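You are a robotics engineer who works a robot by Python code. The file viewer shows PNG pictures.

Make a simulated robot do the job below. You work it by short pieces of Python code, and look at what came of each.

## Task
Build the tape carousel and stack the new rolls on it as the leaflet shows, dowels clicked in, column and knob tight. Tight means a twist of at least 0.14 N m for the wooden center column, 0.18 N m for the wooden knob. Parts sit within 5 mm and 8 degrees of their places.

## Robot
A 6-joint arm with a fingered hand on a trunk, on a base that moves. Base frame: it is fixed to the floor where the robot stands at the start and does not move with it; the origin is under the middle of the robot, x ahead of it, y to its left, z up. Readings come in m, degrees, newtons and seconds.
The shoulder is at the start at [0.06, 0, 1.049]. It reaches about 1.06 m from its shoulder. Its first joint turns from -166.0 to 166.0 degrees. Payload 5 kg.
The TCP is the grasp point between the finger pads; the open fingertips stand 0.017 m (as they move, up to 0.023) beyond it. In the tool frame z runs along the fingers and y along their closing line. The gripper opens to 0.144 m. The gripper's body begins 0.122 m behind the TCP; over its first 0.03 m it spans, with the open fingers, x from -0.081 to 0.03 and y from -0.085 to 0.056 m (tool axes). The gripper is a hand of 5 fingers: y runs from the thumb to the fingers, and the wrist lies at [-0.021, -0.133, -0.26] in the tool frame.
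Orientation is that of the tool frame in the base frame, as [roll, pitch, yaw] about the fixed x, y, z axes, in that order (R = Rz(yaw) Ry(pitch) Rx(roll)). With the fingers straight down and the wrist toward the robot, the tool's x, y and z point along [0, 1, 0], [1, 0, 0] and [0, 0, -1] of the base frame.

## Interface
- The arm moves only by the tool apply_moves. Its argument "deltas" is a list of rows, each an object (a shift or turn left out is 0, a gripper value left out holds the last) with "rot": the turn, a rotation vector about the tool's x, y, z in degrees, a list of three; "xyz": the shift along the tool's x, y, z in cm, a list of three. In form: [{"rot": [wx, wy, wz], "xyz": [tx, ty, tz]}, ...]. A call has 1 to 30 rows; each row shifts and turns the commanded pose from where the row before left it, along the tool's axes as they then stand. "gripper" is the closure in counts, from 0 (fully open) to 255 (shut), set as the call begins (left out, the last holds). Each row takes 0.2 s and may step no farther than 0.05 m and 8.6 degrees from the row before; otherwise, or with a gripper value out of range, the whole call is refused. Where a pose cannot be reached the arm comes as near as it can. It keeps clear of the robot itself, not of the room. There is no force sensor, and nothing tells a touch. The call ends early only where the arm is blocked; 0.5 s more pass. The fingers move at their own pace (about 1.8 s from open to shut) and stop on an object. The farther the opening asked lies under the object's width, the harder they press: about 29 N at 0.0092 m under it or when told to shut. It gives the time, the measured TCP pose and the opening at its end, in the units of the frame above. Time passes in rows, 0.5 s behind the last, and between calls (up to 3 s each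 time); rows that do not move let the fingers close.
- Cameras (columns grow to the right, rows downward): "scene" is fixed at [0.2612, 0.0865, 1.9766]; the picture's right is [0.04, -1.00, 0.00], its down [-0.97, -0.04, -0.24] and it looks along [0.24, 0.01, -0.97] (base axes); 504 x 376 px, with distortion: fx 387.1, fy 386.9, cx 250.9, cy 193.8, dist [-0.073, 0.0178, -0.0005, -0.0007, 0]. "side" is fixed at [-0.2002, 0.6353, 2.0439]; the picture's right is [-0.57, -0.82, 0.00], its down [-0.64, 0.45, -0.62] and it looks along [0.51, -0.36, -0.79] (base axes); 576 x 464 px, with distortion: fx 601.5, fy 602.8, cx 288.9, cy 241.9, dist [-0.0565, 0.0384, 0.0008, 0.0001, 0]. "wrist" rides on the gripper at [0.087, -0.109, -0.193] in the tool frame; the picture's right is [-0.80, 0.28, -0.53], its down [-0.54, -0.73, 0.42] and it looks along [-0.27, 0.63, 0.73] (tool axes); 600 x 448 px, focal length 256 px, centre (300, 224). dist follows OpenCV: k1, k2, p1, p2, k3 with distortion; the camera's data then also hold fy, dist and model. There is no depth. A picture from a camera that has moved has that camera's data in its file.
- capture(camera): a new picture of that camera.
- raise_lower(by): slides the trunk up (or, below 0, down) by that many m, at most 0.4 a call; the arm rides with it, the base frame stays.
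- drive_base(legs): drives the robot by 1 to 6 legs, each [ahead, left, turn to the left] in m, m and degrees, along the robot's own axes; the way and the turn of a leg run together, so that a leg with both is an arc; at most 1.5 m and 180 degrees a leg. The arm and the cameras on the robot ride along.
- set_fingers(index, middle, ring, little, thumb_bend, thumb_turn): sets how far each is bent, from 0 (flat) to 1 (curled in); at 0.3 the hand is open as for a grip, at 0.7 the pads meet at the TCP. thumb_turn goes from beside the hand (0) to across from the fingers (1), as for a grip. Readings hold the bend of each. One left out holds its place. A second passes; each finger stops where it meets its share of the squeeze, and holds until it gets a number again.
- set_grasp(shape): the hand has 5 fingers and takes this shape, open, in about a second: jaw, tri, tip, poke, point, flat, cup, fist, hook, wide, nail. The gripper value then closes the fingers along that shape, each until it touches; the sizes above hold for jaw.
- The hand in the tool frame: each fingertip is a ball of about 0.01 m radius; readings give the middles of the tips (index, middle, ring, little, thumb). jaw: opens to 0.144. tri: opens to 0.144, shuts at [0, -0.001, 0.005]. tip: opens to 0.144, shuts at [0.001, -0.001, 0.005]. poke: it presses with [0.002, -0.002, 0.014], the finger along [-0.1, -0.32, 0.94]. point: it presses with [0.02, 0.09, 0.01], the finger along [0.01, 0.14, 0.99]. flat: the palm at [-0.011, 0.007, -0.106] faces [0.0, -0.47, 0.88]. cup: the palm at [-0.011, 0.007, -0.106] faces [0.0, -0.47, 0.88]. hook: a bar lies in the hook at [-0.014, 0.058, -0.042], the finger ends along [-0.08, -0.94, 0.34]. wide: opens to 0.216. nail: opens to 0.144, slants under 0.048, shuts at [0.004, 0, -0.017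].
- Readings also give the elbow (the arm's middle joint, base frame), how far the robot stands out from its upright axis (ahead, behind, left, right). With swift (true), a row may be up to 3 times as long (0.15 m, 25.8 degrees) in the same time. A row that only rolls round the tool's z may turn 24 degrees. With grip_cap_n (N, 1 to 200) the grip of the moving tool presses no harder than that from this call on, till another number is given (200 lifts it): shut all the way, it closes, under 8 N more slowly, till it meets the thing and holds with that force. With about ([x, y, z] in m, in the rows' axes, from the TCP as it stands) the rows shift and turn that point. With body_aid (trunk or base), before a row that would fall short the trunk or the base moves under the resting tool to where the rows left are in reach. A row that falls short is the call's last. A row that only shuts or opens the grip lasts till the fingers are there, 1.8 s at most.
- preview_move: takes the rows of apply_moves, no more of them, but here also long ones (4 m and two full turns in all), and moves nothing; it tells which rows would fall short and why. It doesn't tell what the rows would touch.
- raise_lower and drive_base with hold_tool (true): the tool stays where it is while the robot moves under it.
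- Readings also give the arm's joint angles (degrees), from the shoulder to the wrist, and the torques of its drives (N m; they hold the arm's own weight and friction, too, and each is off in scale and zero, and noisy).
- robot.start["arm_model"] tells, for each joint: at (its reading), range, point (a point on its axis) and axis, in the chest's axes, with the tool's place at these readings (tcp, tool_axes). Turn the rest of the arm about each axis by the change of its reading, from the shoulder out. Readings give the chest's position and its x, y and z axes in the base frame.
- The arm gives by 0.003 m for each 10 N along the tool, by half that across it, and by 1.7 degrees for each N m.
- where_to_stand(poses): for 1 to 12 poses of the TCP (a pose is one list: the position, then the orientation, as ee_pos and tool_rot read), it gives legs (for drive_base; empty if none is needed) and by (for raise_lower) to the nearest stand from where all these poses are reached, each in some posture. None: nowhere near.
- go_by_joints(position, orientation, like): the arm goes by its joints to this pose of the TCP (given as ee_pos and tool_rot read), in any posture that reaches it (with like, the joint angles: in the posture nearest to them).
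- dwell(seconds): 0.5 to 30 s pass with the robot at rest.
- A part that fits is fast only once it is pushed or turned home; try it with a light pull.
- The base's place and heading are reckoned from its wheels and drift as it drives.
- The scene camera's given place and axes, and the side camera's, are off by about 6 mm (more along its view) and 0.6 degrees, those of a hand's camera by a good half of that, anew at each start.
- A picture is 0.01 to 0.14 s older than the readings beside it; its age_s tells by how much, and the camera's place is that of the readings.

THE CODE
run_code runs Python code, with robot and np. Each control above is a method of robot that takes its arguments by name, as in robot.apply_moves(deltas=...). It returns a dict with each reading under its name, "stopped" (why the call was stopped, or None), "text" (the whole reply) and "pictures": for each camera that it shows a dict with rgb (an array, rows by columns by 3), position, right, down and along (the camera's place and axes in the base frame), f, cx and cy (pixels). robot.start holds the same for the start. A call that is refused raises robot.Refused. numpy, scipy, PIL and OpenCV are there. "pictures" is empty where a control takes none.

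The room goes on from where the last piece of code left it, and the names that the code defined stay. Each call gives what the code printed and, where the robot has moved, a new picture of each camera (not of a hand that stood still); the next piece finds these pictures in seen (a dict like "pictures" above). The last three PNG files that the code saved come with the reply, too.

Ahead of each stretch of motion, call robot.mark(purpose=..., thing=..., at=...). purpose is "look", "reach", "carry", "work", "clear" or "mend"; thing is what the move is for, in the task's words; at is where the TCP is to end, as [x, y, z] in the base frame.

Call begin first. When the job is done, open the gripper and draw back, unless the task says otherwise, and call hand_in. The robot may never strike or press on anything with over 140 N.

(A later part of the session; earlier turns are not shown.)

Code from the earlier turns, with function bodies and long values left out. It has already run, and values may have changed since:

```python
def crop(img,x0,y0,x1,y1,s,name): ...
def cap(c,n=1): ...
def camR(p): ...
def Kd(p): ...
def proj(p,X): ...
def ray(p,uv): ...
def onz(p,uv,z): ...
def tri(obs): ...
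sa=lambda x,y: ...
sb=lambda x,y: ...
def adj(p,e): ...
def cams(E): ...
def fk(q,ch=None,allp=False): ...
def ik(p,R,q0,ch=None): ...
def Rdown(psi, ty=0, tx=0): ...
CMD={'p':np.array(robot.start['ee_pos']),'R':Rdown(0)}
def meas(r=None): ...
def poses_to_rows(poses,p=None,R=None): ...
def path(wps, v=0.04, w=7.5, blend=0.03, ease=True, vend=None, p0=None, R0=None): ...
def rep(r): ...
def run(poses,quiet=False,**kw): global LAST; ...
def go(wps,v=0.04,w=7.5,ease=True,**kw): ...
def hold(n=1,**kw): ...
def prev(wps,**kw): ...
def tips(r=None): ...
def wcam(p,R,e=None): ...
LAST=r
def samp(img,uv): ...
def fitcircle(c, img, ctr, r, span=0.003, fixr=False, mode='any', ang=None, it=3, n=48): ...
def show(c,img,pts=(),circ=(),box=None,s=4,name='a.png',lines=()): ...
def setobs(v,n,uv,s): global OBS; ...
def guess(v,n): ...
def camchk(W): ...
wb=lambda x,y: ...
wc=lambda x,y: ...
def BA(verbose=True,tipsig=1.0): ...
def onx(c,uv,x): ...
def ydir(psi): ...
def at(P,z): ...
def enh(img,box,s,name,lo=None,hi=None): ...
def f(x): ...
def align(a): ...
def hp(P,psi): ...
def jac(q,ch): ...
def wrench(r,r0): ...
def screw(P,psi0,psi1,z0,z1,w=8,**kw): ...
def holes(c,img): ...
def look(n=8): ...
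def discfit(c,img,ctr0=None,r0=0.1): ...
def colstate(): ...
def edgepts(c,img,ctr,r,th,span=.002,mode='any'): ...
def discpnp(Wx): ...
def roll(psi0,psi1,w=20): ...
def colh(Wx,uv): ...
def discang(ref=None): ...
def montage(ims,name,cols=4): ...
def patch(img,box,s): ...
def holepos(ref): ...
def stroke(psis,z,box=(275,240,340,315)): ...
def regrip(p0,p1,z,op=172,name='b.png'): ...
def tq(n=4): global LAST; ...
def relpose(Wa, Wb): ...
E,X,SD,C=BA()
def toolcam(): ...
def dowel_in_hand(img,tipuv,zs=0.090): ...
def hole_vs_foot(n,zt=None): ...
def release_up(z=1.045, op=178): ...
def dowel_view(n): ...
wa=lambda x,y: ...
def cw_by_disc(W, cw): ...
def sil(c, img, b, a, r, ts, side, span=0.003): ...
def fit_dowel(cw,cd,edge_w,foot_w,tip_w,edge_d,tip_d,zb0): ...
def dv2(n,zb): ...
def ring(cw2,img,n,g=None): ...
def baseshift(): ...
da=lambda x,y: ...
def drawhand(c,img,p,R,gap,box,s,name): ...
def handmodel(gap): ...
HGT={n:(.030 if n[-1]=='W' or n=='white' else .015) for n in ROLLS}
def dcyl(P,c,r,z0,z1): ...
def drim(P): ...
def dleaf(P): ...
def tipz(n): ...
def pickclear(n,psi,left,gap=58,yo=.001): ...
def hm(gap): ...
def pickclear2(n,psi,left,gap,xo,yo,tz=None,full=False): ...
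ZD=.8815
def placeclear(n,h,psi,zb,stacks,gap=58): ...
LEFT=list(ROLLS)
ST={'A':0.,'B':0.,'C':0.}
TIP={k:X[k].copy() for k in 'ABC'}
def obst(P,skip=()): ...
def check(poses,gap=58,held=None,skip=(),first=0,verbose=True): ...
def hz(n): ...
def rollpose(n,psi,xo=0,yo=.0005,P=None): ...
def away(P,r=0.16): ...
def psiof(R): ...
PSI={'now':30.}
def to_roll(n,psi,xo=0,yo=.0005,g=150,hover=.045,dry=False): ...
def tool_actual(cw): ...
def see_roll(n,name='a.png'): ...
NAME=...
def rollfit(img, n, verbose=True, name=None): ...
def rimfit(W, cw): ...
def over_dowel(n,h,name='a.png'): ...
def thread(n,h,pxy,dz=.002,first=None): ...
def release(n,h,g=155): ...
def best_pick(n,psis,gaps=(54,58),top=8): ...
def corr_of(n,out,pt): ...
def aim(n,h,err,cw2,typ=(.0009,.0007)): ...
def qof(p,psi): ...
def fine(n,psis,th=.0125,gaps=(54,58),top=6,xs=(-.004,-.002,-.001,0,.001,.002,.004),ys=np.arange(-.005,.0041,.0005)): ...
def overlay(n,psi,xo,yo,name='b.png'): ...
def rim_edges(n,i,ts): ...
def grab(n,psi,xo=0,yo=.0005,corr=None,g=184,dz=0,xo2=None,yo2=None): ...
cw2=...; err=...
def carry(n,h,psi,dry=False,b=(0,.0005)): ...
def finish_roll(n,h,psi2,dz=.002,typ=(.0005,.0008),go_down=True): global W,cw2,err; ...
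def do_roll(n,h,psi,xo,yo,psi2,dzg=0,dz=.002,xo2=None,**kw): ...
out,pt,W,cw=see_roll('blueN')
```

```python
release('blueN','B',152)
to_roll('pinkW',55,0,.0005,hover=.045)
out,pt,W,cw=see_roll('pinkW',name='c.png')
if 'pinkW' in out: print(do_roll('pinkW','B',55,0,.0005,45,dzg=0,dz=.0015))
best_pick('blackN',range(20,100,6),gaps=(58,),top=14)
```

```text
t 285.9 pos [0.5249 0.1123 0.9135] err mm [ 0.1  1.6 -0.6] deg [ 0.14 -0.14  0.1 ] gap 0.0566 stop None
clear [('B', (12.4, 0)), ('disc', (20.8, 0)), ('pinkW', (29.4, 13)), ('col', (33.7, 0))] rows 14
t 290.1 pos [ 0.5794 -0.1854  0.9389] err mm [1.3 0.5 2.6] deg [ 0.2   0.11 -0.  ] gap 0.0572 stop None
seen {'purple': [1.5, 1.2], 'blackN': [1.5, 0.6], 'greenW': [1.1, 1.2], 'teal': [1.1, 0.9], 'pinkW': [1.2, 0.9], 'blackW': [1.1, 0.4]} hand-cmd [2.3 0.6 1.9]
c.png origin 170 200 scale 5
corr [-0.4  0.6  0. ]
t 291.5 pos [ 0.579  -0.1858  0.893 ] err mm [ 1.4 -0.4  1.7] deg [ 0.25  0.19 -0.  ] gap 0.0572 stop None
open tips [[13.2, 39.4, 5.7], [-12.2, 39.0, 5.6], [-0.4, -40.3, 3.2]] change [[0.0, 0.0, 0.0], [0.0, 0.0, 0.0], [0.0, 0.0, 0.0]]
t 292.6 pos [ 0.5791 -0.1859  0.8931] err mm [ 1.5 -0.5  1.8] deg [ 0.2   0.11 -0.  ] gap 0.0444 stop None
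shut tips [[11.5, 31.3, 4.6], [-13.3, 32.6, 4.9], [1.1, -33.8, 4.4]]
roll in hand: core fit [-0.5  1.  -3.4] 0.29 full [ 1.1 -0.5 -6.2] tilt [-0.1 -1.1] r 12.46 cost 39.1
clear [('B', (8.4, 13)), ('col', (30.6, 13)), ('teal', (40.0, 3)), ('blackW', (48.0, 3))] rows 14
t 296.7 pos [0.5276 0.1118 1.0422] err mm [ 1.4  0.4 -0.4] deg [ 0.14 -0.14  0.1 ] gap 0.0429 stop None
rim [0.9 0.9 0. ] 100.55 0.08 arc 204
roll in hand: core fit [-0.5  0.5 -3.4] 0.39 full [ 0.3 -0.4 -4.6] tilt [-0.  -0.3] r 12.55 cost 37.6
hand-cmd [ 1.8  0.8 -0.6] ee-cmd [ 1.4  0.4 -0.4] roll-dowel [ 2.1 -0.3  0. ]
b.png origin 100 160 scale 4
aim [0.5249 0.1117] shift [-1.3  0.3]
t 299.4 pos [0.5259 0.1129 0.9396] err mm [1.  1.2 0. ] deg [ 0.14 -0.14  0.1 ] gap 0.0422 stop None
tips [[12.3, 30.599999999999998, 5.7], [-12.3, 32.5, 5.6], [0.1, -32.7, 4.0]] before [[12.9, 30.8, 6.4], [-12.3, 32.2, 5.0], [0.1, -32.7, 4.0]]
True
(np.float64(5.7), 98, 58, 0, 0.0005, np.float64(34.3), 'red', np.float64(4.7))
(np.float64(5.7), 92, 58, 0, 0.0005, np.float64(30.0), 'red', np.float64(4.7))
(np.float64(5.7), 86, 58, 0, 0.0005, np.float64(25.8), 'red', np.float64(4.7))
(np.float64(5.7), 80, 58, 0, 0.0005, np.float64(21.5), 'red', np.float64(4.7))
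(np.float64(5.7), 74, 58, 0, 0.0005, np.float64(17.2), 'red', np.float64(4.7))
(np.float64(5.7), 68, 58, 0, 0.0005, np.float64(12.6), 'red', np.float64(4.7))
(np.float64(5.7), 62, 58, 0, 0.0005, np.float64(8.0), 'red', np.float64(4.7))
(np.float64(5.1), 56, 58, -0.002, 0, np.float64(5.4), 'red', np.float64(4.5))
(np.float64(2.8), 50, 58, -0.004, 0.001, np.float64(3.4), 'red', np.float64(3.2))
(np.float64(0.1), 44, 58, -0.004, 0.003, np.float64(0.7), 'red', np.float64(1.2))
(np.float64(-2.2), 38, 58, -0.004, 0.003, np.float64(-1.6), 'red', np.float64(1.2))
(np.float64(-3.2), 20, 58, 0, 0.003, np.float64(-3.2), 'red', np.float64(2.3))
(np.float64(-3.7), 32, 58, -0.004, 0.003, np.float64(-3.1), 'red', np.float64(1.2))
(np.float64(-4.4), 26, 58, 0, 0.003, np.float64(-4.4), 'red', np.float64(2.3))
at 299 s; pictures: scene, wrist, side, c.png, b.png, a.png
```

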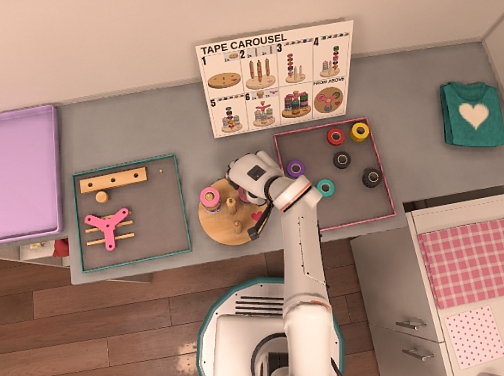

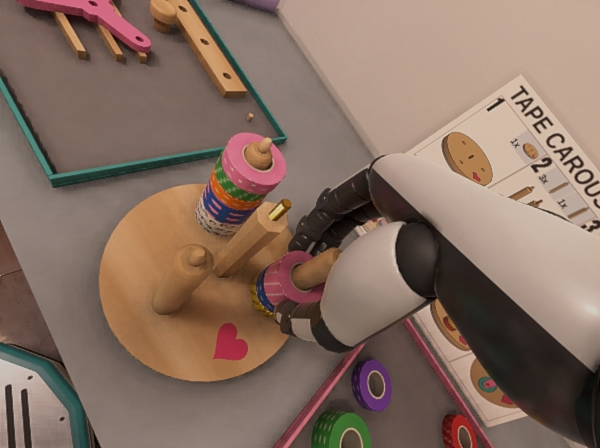

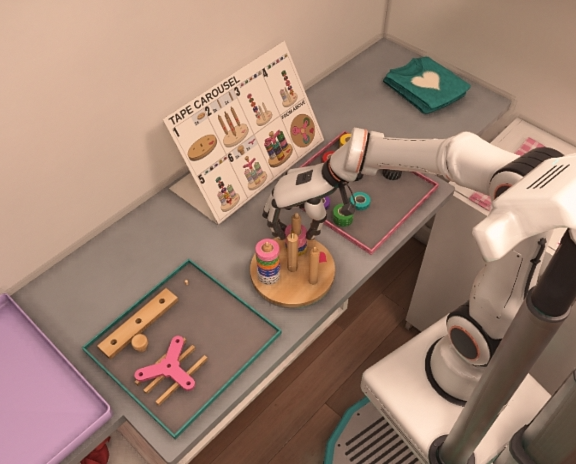

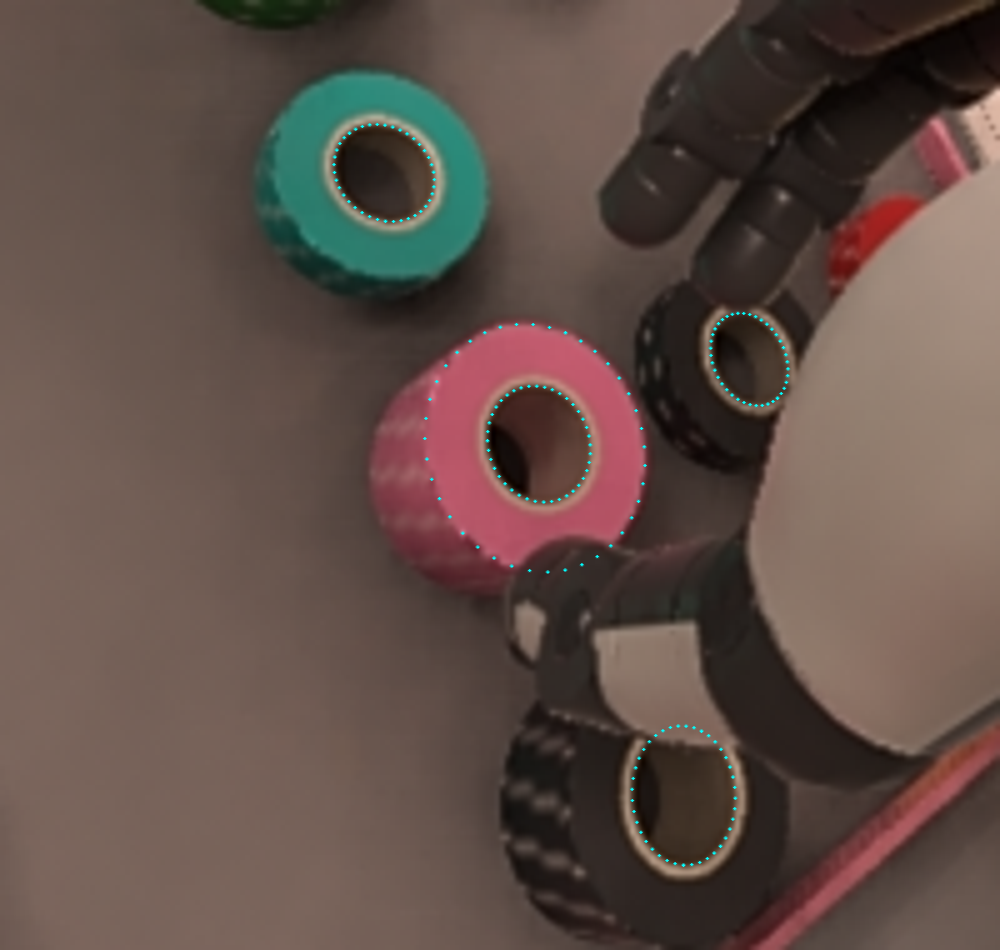

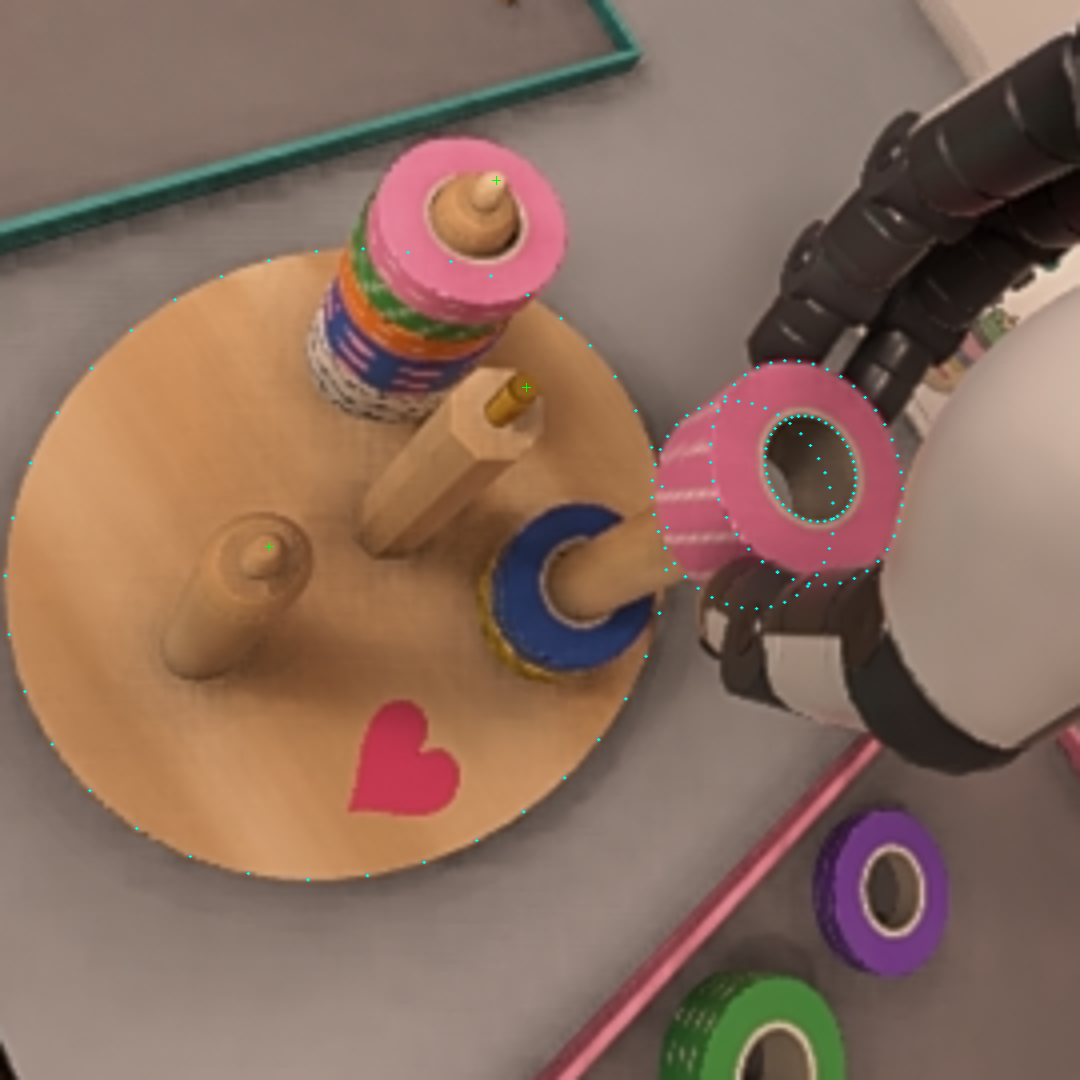

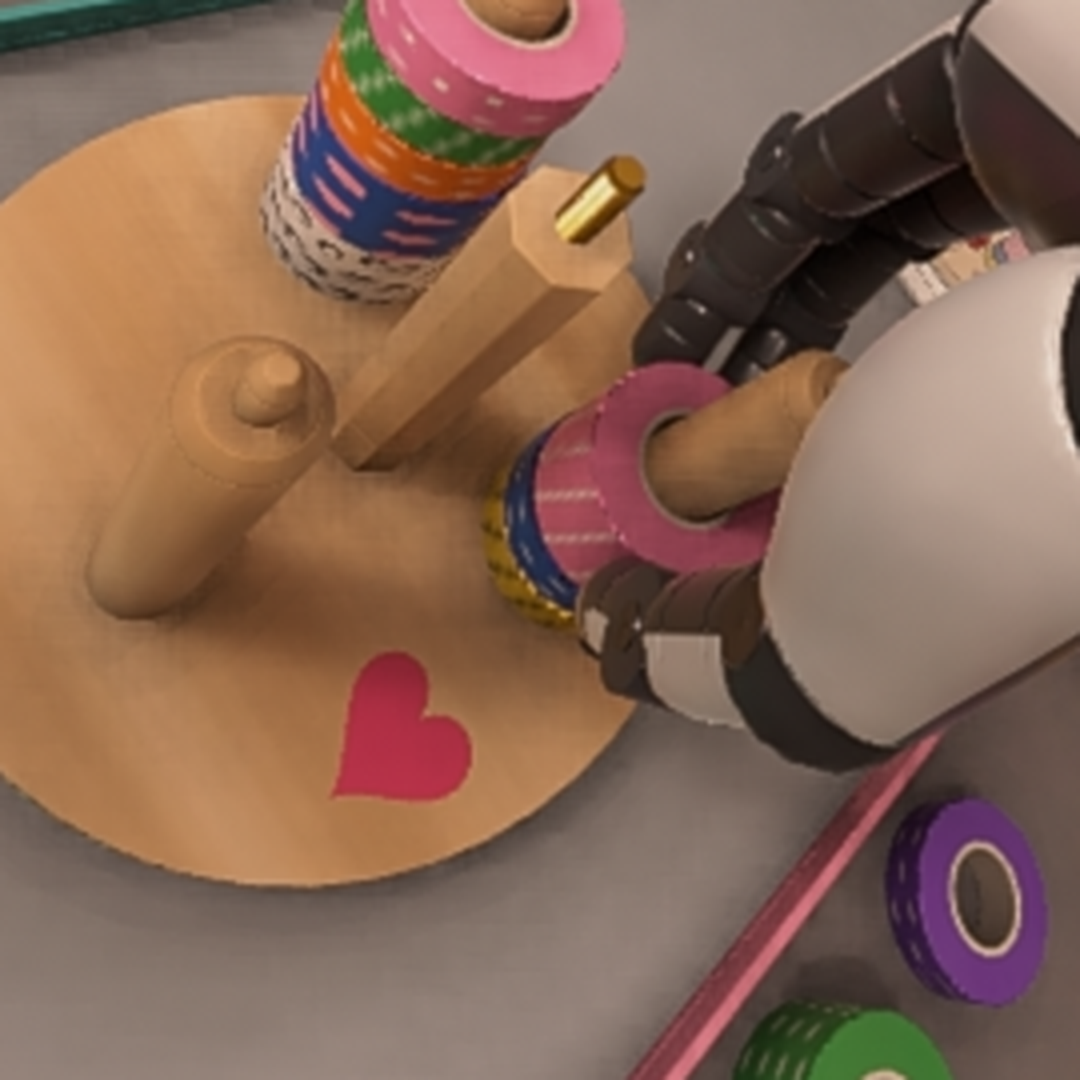

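```python
def finish_roll(n,h,psi2,dz=.002,typ=(.0006,.0008),go_down=True):
    global err,W,cw2
    Wg=cap('wrist',6); ci,x,res=rollfit(Wg['rgb'],n)
    if not(.040<LAST['finger_gap']<.048 and np.abs(ci[:2]).max()<.005 and np.abs(x[3:5]).max()<.06 and x[2]-(hz(n)-HGT[n])<.002): print('CHECK GRIP'); crop(Wg['rgb'],200,200,380,380,5,'a.png'); return False
    carry(n,h,psi2,b=(ci[0],ci[1]-.0002))
    err,W,cw2=over_dowel(n,h,name='b.png'); a=aim(n,h,err,cw2,typ); print('aim',a,'shift',np.round((a-CMD['p'][:2])*1000,1))
    if np.linalg.norm(err)>.005 or not go_down: print('CHECK AIM'); return False
    thread(n,h,a,dz=dz)
    W=cap('wrist',6); crop(W['rgb'],130,160,400,430,4,'a.png'); return True
release('pinkW','B',152)
to_roll('blackN',65,0,.0005,hover=.045)
out,pt,W,cw=see_roll('blackN',name=None)
if 'blackN' in out: print(do_roll('blackN','B',65,0,.0005,45,dzg=0.0002,dz=.0015))
best_pick('greenW',range(-60,100,4),gaps=(54,58,),top=12)
```

```text
t 301.1 pos [0.5255 0.1124 0.9397] err mm [0.6 0.7 0.1] deg [ 0.14 -0.14  0.1 ] gap 0.0567 stop None
clear [('B', (14.8, 0)), ('blackN', (33.7, 13)), ('red', (36.4, 13)), ('blackW', (36.7, 13))] rows 14
t 305.1 pos [ 0.6526 -0.1679  0.9271] err mm [0.8 1.5 1.3] deg [ 0.09 -0.04 -0.1 ] gap 0.0567 stop None
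seen {'red': [-0.2, 0.4], 'purple': [-0.1, 0.0], 'blackN': [-0.2, 0.4], 'greenW': [0.0, 0.1], 'teal': [-0.1, 0.3], 'blackW': [-0.4, 0.5]} hand-cmd [ 1.5  0.7 -0.6]
None origin 170 200 scale 5
corr [-1.3  0.4  0. ]
t 306.6 pos [ 0.6509 -0.1693  0.8822] err mm [ 0.4 -0.3  1.2] deg [ 0.09 -0.04 -0.1 ] gap 0.0565 stop None
open tips [[11.8, 39.3, 6.0], [-11.8, 39.2, 5.8], [-0.2, -40.8, 5.2]] change [[0.0, 0.0, 0.0], [0.0, 0.0, 0.0], [0.0, 0.0, 0.0]]
t 307.3 pos [ 0.6507 -0.1697  0.8822] err mm [ 0.2 -0.7  1.2] deg [-0.09  0.04 -0.2 ] gap 0.0435 stop None
shut tips [[13.8, 30.9, 6.5], [-12.1, 30.8, 6.3], [0.0, -35.5, 4.2]]
roll in hand: core fit [ 0.6 -0.7  1.1] 0.29 full [ 0.6 -0.5  1.3] tilt [ 0.5 -0.5] r 12.56 cost 44.0
clear [('B', (8.8, 13)), ('col', (30.2, 13)), ('red', (51.9, 3)), ('blackW', (53.1, 3))] rows 14
t 311.4 pos [0.5273 0.1129 1.0335] err mm [1.5 1.2 1.4] deg [0.07 0.07 0.2 ] gap 0.0438 stop None
rim [0.6 1.7 0. ] 100.33 0.14 arc 204
roll in hand: core fit [-0.1  0.5  1.1] 0.39 full [0.1 1.  1.5] tilt [ 0.2 -0.8] r 12.72 cost 34.7
hand-cmd [ 0.7  0.4 -0.2] ee-cmd [1.5 1.2 1.4] roll-dowel [1.7 0.5 0. ]
b.png origin 100 160 scale 4
aim [0.5242 0.1109] shift [-1.7 -0.8]
t 313.7 pos [0.5259 0.1112 0.9599] err mm [1.7 0.3 0.8] deg [0.07 0.07 0.2 ] gap 0.0443 stop None
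tips [[12.5, 31.2, 5.3], [-13.299999999999999, 31.099999999999998, 4.8], [0.2, -32.9, 4.3]] before [[12.9, 30.5, 5.6], [-13.299999999999999, 31.099999999999998, 4.8], [0.2, -32.9, 4.3]]
True
(np.float64(5.7), -28, 58, 0, 0.0005, np.float64(7.3), 'rim', np.float64(4.7))
(np.float64(5.6), -24, 58, 0, 0.0005, np.float64(5.6), 'purple', np.float64(4.7))
(np.float64(5.4), -32, 58, 0, 0.0005, np.float64(5.4), 'teal', np.float64(4.7))
(np.float64(4.9), -20, 58, 0.002, 0, np.float64(5.2), 'purple', np.float64(4.5))
(np.float64(4.4), -16, 58, 0.004, 0, np.float64(5.0), 'purple', np.float64(4.2))
(np.float64(4.3), 16, 58, 0, 0.002, np.float64(4.4), 'purple', np.float64(3.3))
(np.float64(4.3), 12, 58, 0, 0.002, np.float64(4.3), 'purple', np.float64(3.3))
(np.float64(4.2), -36, 58, -0.002, 0, np.float64(4.5), 'rim', np.float64(4.5))
(np.float64(4.0), 48, 58, 0, 0.002, np.float64(4.0), 'rim', np.float64(3.3))
(np.float64(3.8), 44, 54, 0, 0.0005, np.float64(3.9), 'purple', np.float64(2.8))
(np.float64(3.7), 20, 54, 0, 0.0005, np.float64(3.7), 'purple', np.float64(2.8))
(np.float64(3.6), 8, 54, 0, 0.0005, np.float64(3.6), 'purple', np.float64(2.8))
at 314 s; pictures: scene, wrist, side, b.png, a.png
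```

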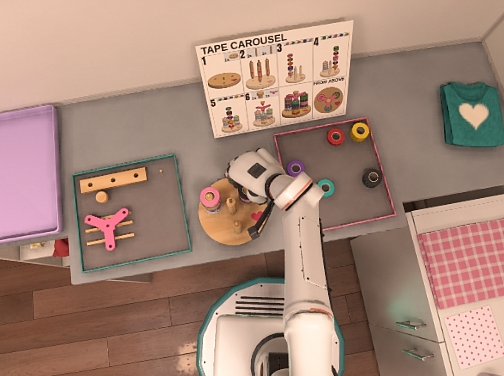

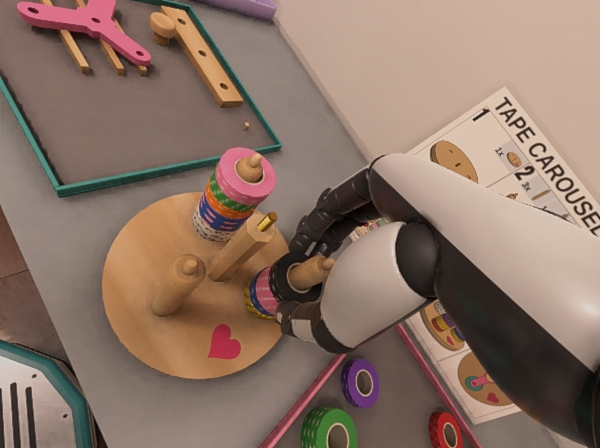

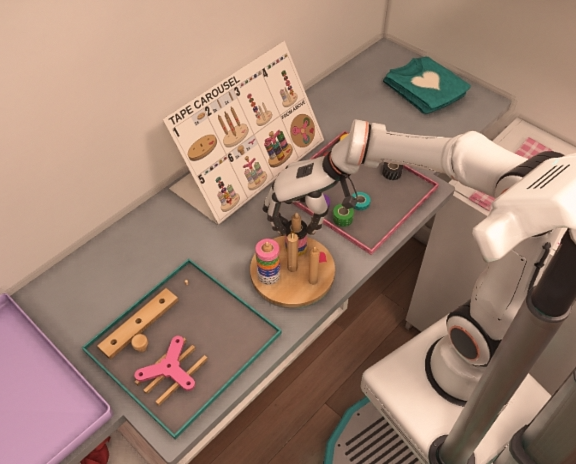

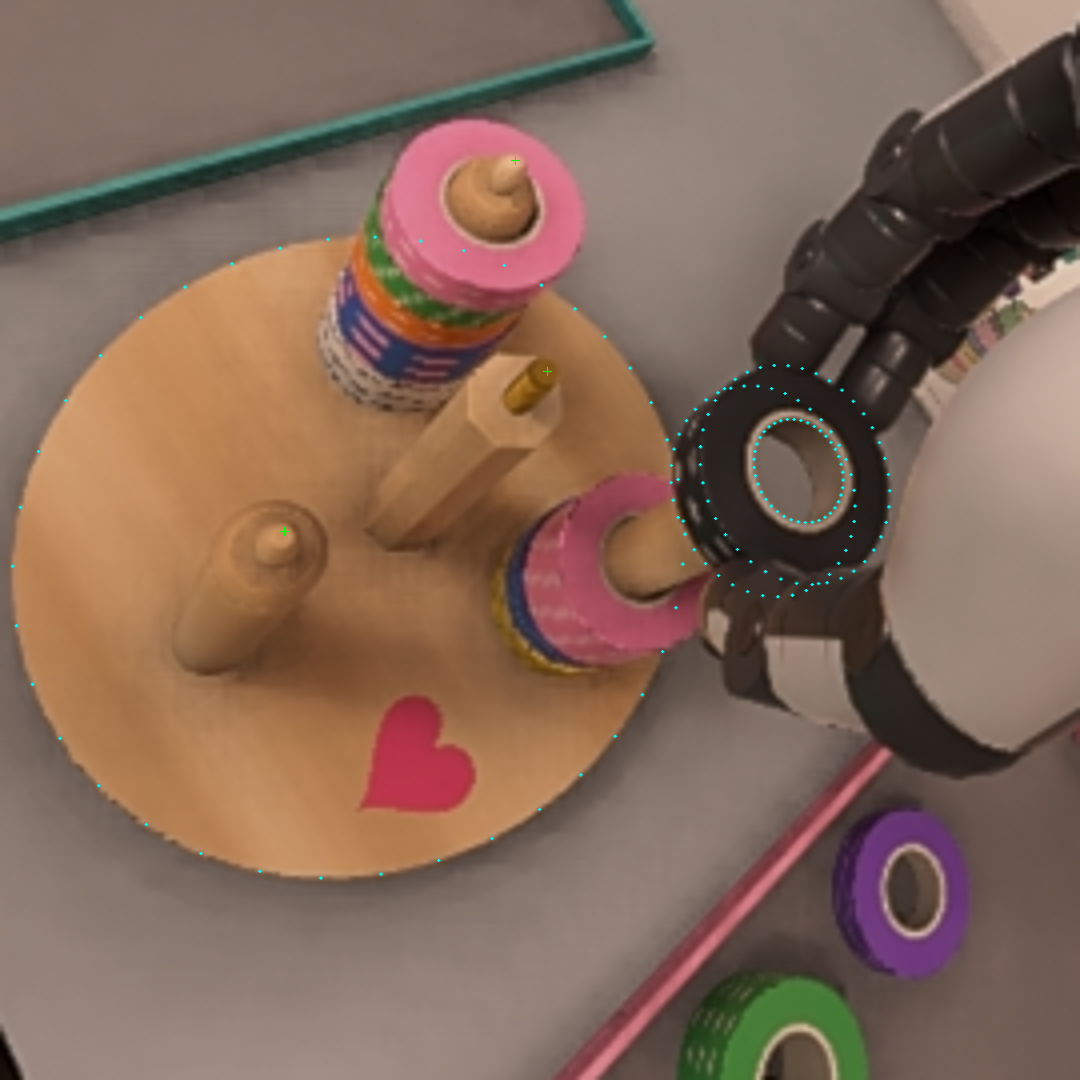

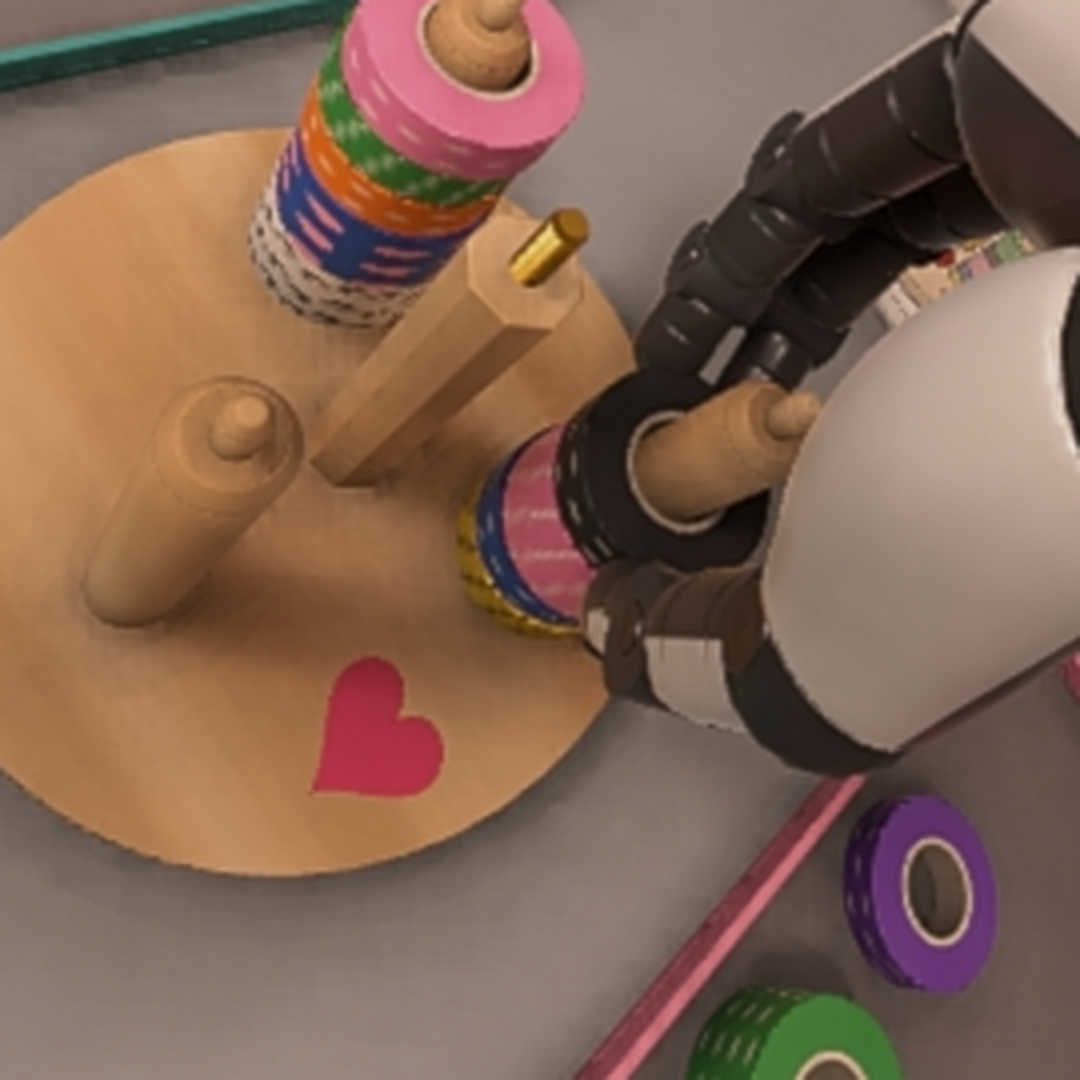

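```python
release('blackN','B',152)
to_roll('greenW',46,0,.002,hover=.045)
out,pt,W,cw=see_roll('greenW',name='c.png')
if 'greenW' in out: print(do_roll('greenW','B',46,0,.002,42,dzg=0.0,dz=.0015))
fine('red',range(-180,180,6),.013,gaps=(58,),top=14,xs=(-.004,-.002,0,.002,.004),ys=np.arange(-.003,.0031,.001))
```

```text
t 315.2 pos [0.526  0.1112 0.9601] err mm [1.8 0.3 1. ] deg [0.07 0.07 0.2 ] gap 0.0581 stop None
clear [('B', (17.9, 3)), ('greenW', (28.9, 9)), ('col', (39.3, 1)), ('sA', (41.0, 1))] rows 10
t 317.8 pos [ 0.5421 -0.0463  0.937 ] err mm [-0.2  2.   0.7] deg [-0.    0.14 -0.2 ] gap 0.0592 stop None
seen {'purple': [0.1, 0.0], 'greenW': [-0.4, 0.0], 'teal': [-0.2, -0.2]} hand-cmd [0.9 0.2 0.6]
c.png origin 170 200 scale 5
corr [-1.4  0.8  0. ]
t 319.1 pos [ 0.5419 -0.0476  0.8923] err mm [ 1.  -0.1  1. ] deg [-0.    0.14 -0.2 ] gap 0.0592 stop None
open tips [[11.6, 38.5, 6.8], [-12.2, 40.1, 5.9], [-0.1, -41.0, 3.1]] change [[0.0, 0.0, 0.0], [0.0, 0.0, 0.0], [0.0, 0.0, 0.0]]
t 320.4 pos [ 0.5418 -0.0477  0.8926] err mm [ 0.9 -0.2  1.3] deg [-0.    0.14 -0.2 ] gap 0.0441 stop None
shut tips [[11.4, 29.8, 5.2], [-12.3, 31.8, 5.0], [0.3, -31.5, 4.2]]
roll in hand: core fit [-0.8  1.3 -3.4] 0.25 full [ 0.2 -0.2 -5.6] tilt [ 0.2 -1. ] r 12.44 cost 47.7
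clear [('B', (7.9, 10)), ('col', (29.2, 10)), ('rim', (57.0, 3)), ('purple', (59.4, 3))] rows 11
t 323.1 pos [0.5253 0.1113 1.0438] err mm [ 1.8 -0.1  1.2] deg [-0.07  0.07 -0.2 ] gap 0.0429 stop None
rim [0.7 0.2 0. ] 100.49 0.08 arc 200
roll in hand: core fit [-0.8 -0.1 -3.4] 0.32 full [-0.6 -0.  -3.4] tilt [ 0.4 -0.5] r 12.58 cost 47.8
hand-cmd [1.5 0.4 0.4] ee-cmd [ 1.8 -0.1  1.2] roll-dowel [-0.1 -1.1  0. ]
b.png origin 100 160 scale 4
aim [0.5241 0.1122] shift [0.6 0.8]
t 325.2 pos [0.5258 0.1124 0.9857] err mm [1.7 0.2 1.1] deg [-0.   0.  -0.2] gap 0.0431 stop None
tips [[12.3, 29.8, 5.8999999999999995], [-11.9, 31.099999999999998, 5.6], [0.8, -33.9, 4.3]] before [[12.3, 29.8, 5.8999999999999995], [-12.6, 32.300000000000004, 6.2], [0.8, -33.9, 4.3]]
True
(4.5, 138, 58, 0, 0.0, {'red': 4.5, 'yellowW': 5.4})
(4.5, 144, 58, 0, 0.0, {'rim': 6.3, 'red': 4.5})
(4.4, 150, 58, -0.002, 0.0, {'rim': 4.7, 'red': 4.5})
(4.0, -120, 58, 0.004, 0.0, {'rim': 6.9, 'red': 4.2, 'yellowW': 4.5})
(4.0, 72, 58, -0.004, 0.0, {'rim': 4.3, 'red': 4.2, 'yellowW': 5.5})
(3.9, 132, 58, 0.004, 0.0, {'red': 4.2, 'yellowW': 4.1})
(3.8, -126, 58, 0.004, 0.0, {'rim': 4.0, 'red': 4.2})
(3.5, 156, 58, -0.004, -0.001, {'rim': 3.8, 'red': 3.7})
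(2.5, -132, 58, 0.004, -0.002, {'rim': 2.9, 'red': 2.7})
(2.0, 66, 58, -0.004, 0.002, {'rim': 2.7, 'red': 2.2})
(2.0, 162, 58, -0.004, -0.002, {'rim': 2.2, 'red': 2.7})
(1.5, 78, 58, -0.004, -0.003, {'rim': 6.3, 'red': 1.7, 'yellowW': 1.7})
(1.4, -138, 58, 0.004, -0.003, {'rim': 1.6, 'red': 1.7})
(0.9, 168, 58, -0.004, -0.003, {'rim': 1.1, 'red': 1.7})
at 325 s; pictures: scene, wrist, side, c.png, b.png, a.png
```

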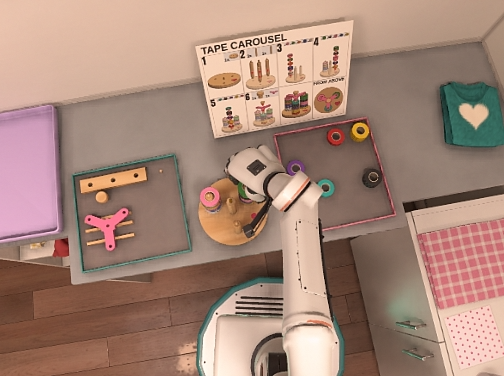

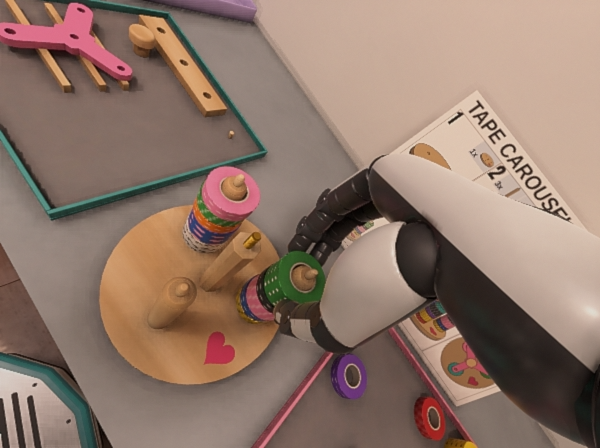

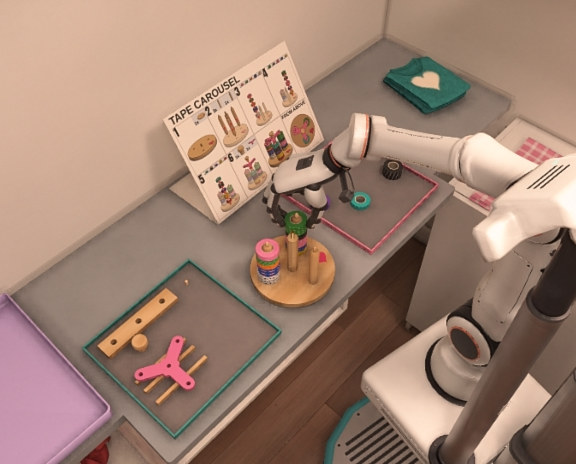

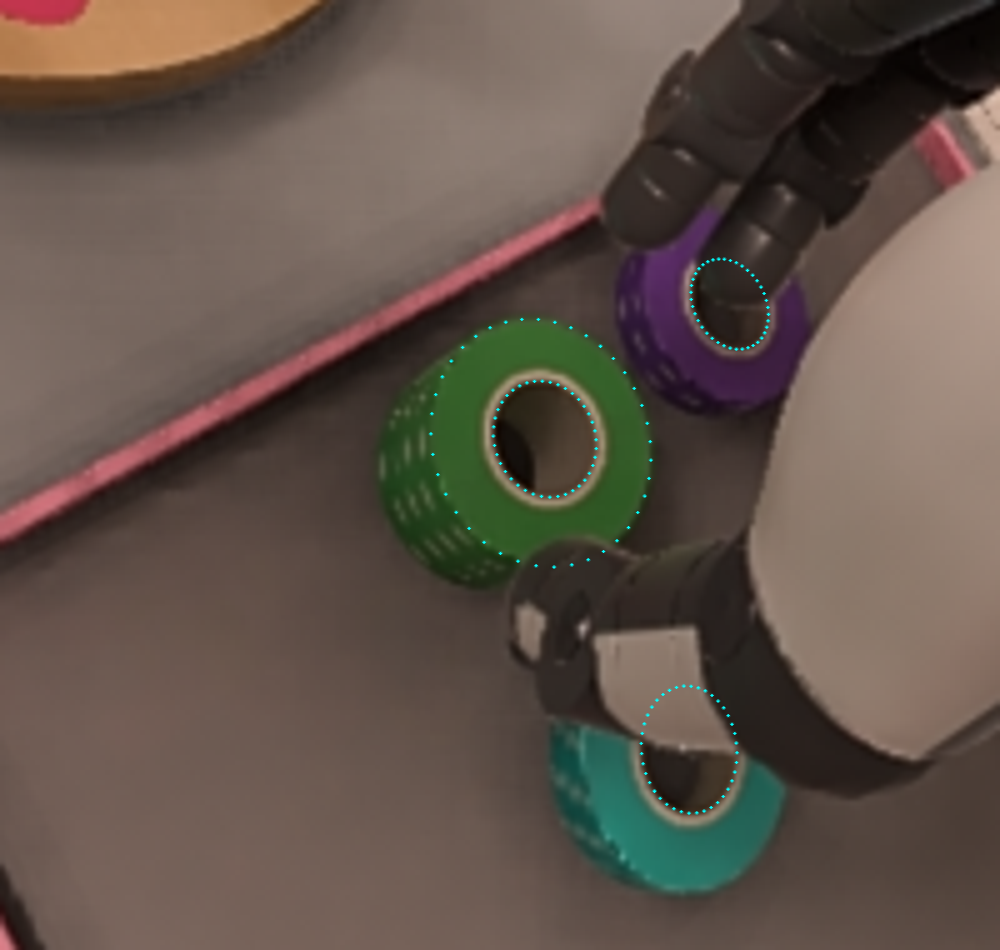

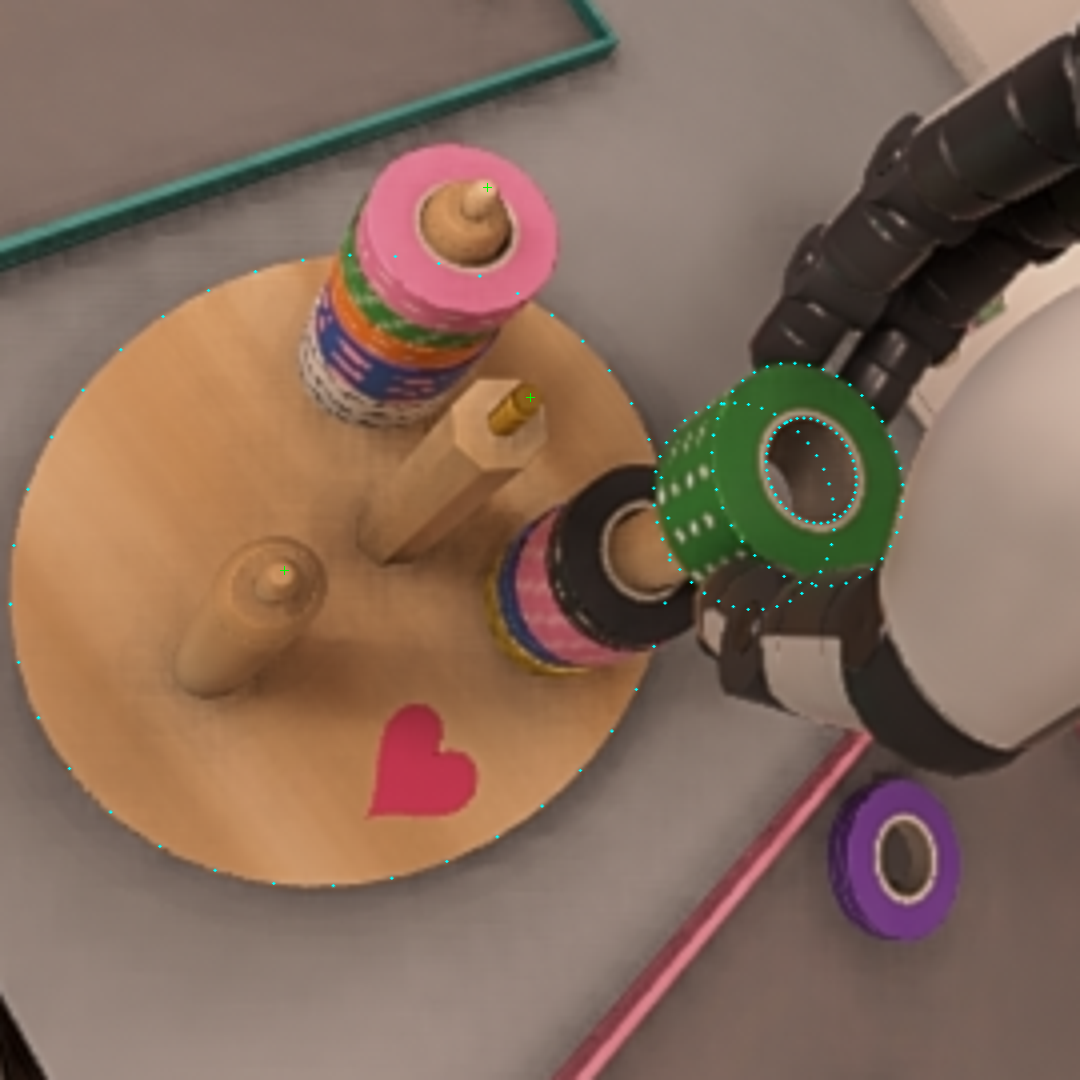

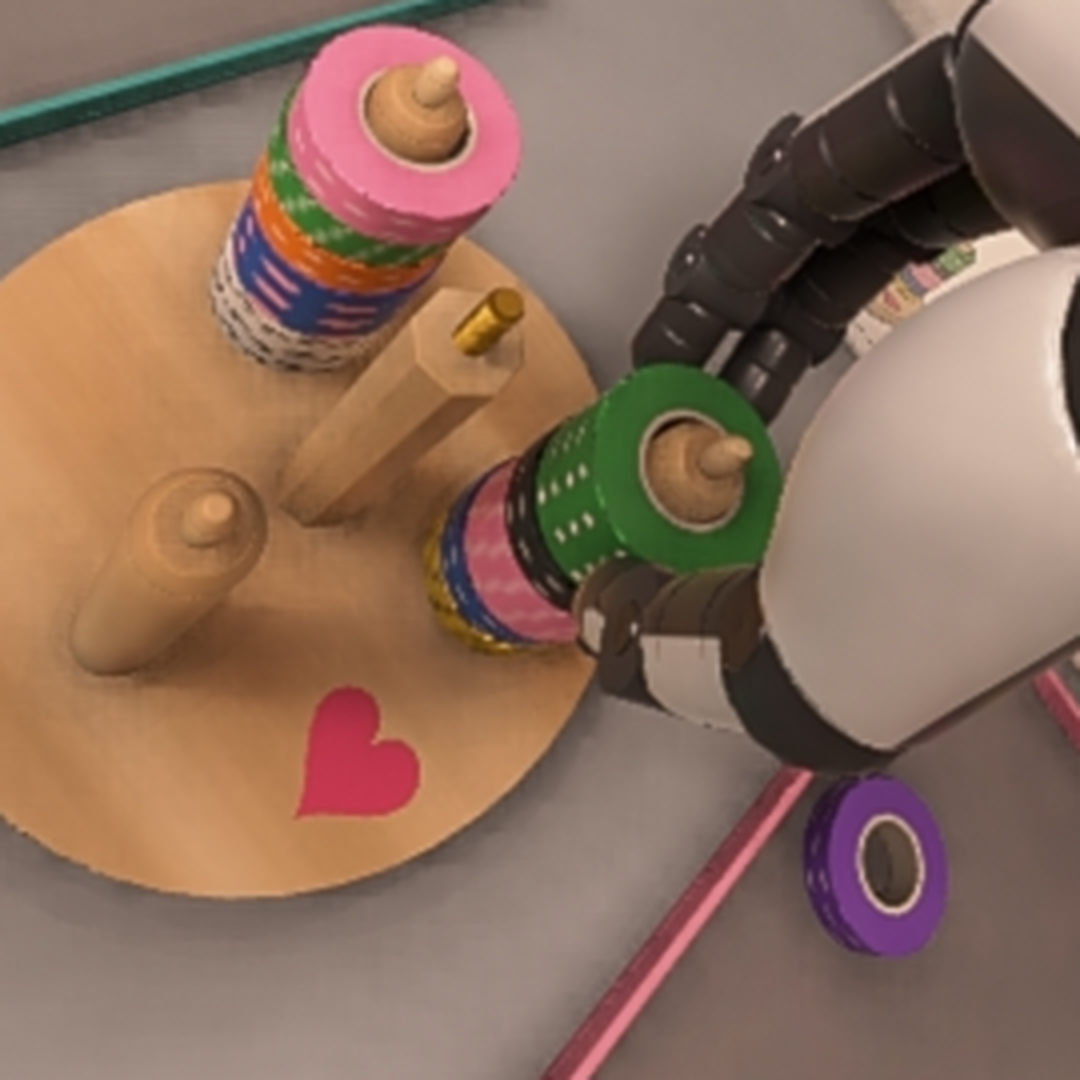

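```python
S2={'A':.105,'B':.105,'C':0}
for psi in (-110,-95,-80,-70,-60,-50,-40):
    print(psi,[np.round(placeclear('red','C',psi,ZD+dz,S2,58)[0],1).tolist() for dz in (.008,.045,.09)],placeclear('red','C',psi,ZD+.008,S2,58)[1],qof(at(X['C'],.905),psi),qof(at(X['C'],1.05),psi)[0])
for n,psi in (('red',72),('red',-120),('yellowW',-90),('yellowW',64),('yellowW',-144)):
    p=rollpose(n,psi); R=Rdown(psi)
    Pc=p+np.array([[.087,-.109,-.193],[-.021,-.133,-.26],[-.021,-.08,-.19]])@R.T
    print(n,psi,np.round(dleaf(Pc),3),qof(p,psi))
print('red'); fine('red',range(66,82,2),.013,gaps=(58,),top=4,xs=(-.004,-.003,-.002,0),ys=np.arange(-.002,.0021,.0005))
L0=list(LEFT); LEFT.remove('red')
print('yellowW'); fine('yellowW',range(-150,100,6),.023,gaps=(58,),top=16,xs=(-.002,0,.002),ys=np.arange(-.003,.0031,.001)); LEFT[:]=L0
```

```text
-110 [13.6, 15.6, 21.8] col (array([-34.,  14.,   0., 114., -52., 102., 121.]), np.float64(0.0)) [-34.   5.   0. 103. -67. 129.  99.]
-95 [23.6, 28.1, 32.2] col (array([-37.,  10.,   0., 119., -56.,  95., 115.]), np.float64(0.0)) [-37.   1.   0. 108. -68. 121.  94.]
-80 [29.4, 42.7, 42.9] col (array([-39.,   5.,   0., 124., -59.,  87., 110.]), np.float64(0.0)) [-39.  -4.   0. 113. -68. 111.  88.]
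-70 [28.2, 35.4, 36.4] col (array([-40.,   2.,   0., 128., -61.,  82., 107.]), np.float64(0.0)) [-40.  -8.   0. 117. -67. 105.  84.]
-60 [24.2, 24.7, 29.1] col (array([-41.,  -1.,   0., 132., -62.,  76., 103.]), np.float64(0.0)) [-41. -12.   0. 120. -67.  98.  80.]
-50 [14.4, 14.4, 22.0] sB (array([-41.,  -5.,   0., 136., -64.,  69.,  99.]), np.float64(0.0)) [-40. -16.   0. 124. -65.  91.  75.]
-40 [5.7, 5.7, 15.6] sB (array([-40.,  -9.,   0., 140., -65.,  62.,  94.]), np.float64(0.0)) [-40. -20.   0. 127. -63.  83.  69.]
red 72 [0.284 0.259 0.192] (array([  24.,   52.,    0.,   57.,    9.,   94., -134.]), np.float64(0.0))
red -120 [0.053 0.14  0.136] (array([  2.,  54.,   0.,  53., -69., 112.,  86.]), np.float64(0.0))
yellowW -90 [0.083 0.203 0.177] (array([  8.,  44.,   0.,  69., -63.,  79.,  76.]), np.float64(0.0))
yellowW 64 [0.298 0.301 0.225] (array([  29.,   59.,    0.,   43.,    7.,   99., -130.]), np.float64(0.0))
yellowW -144 [0.083 0.113 0.119] (array([  9.,  76.,   0.,  12., -91., 150.,  65.]), np.float64(1.545))
red
(4.0, 72, 58, -0.004, 0.0, {'rim': 4.3, 'red': 4.2, 'yellowW': 5.5})
(3.7, 74, 58, -0.004, -0.0005, {'rim': 5.1, 'red': 4.1, 'yellowW': 3.9})
(3.4, 70, 58, -0.004, 0.0005, {'rim': 3.6, 'red': 3.7, 'yellowW': 7.1})
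(2.8, 68, 58, -0.004, 0.001, {'rim': 3.0, 'red': 3.2})
yellowW
(4.5, -150, 58, 0, 0.0, {'rim': 5.0, 'yellowW': 4.5})
(4.5, 60, 58, 0, 0.0, {'rim': 5.3, 'yellowW': 4.5})
(4.5, 66, 58, 0, 0.0, {'rim': 4.6, 'yellowW': 4.5})
(4.4, -144, 58, -0.002, 0.0, {'rim': 5.2, 'yellowW': 4.5})
(4.4, -138, 58, 0, 0.0, {'rim': 4.6, 'yellowW': 4.4})
(4.4, 54, 58, -0.002, 0.0, {'rim': 5.0, 'yellowW': 4.5})
(4.2, 12, 58, 0, 0.001, {'rim': 4.2, 'yellowW': 4.2})
(4.2, 48, 58, -0.002, 0.0, {'rim': 4.3, 'yellowW': 4.5})
(4.2, 72, 58, -0.002, 0.0, {'rim': 4.3, 'yellowW': 4.5})
(4.0, -132, 58, 0.002, 0.0, {'rim': 4.1, 'yellowW': 4.5})
(4.0, -18, 58, 0, 0.001, {'rim': 4.0, 'yellowW': 4.2})
(4.0, 18, 58, 0, 0.001, {'rim': 4.0, 'yellowW': 4.2})
(4.0, 78, 58, 0, 0.0, {'rim': 4.0, 'yellowW': 4.5})
(4.0, 84, 58, 0, 0.0, {'rim': 4.0, 'yellowW': 4.5})
(4.0, 90, 58, 0, 0.0, {'rim': 4.0, 'yellowW': 4.5})
(4.0, 96, 58, 0, 0.0, {'rim': 4.0, 'yellowW': 4.5})
at 325 s; pictures: none, as the robot has not moved
```

```python
release('greenW','B',152)
to_roll('red',73,-.0035,0,hover=.045)
out,pt,W,cw=see_roll('red'); overlay('red',73,-.0035,0)
crop(W['rgb'],240,0,600,200,3.5,'c.png')
```

```text
t 326.7 pos [0.5253 0.1129 0.9853] err mm [1.2 0.7 0.7] deg [-0.   0.  -0.2] gap 0.058 stop None
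clear [('B', (19.0, 0)), ('yellowW', (24.3, 12)), ('red', (33.5, 12)), ('rim', (38.8, 12))] rows 13
t 330.4 pos [ 0.7225 -0.1483  0.9256] err mm [ 0.2  1.7 -0.2] deg [-0.16  0.15 -0.2 ] gap 0.059 stop None
seen {'red': [0.2, -0.1], 'yellowW': [0.3, -0.4], 'purple': [-0.1, -0.3], 'teal': [-0.1, -0.4], 'blackW': [-0.3, -0.4]} hand-cmd [ 1.4 -0.1 -0.1]
a.png origin 170 200 scale 5
b.png origin 210 235 scale 7
at 330 s; pictures: scene, wrist, side, a.png, b.png, c.png
```

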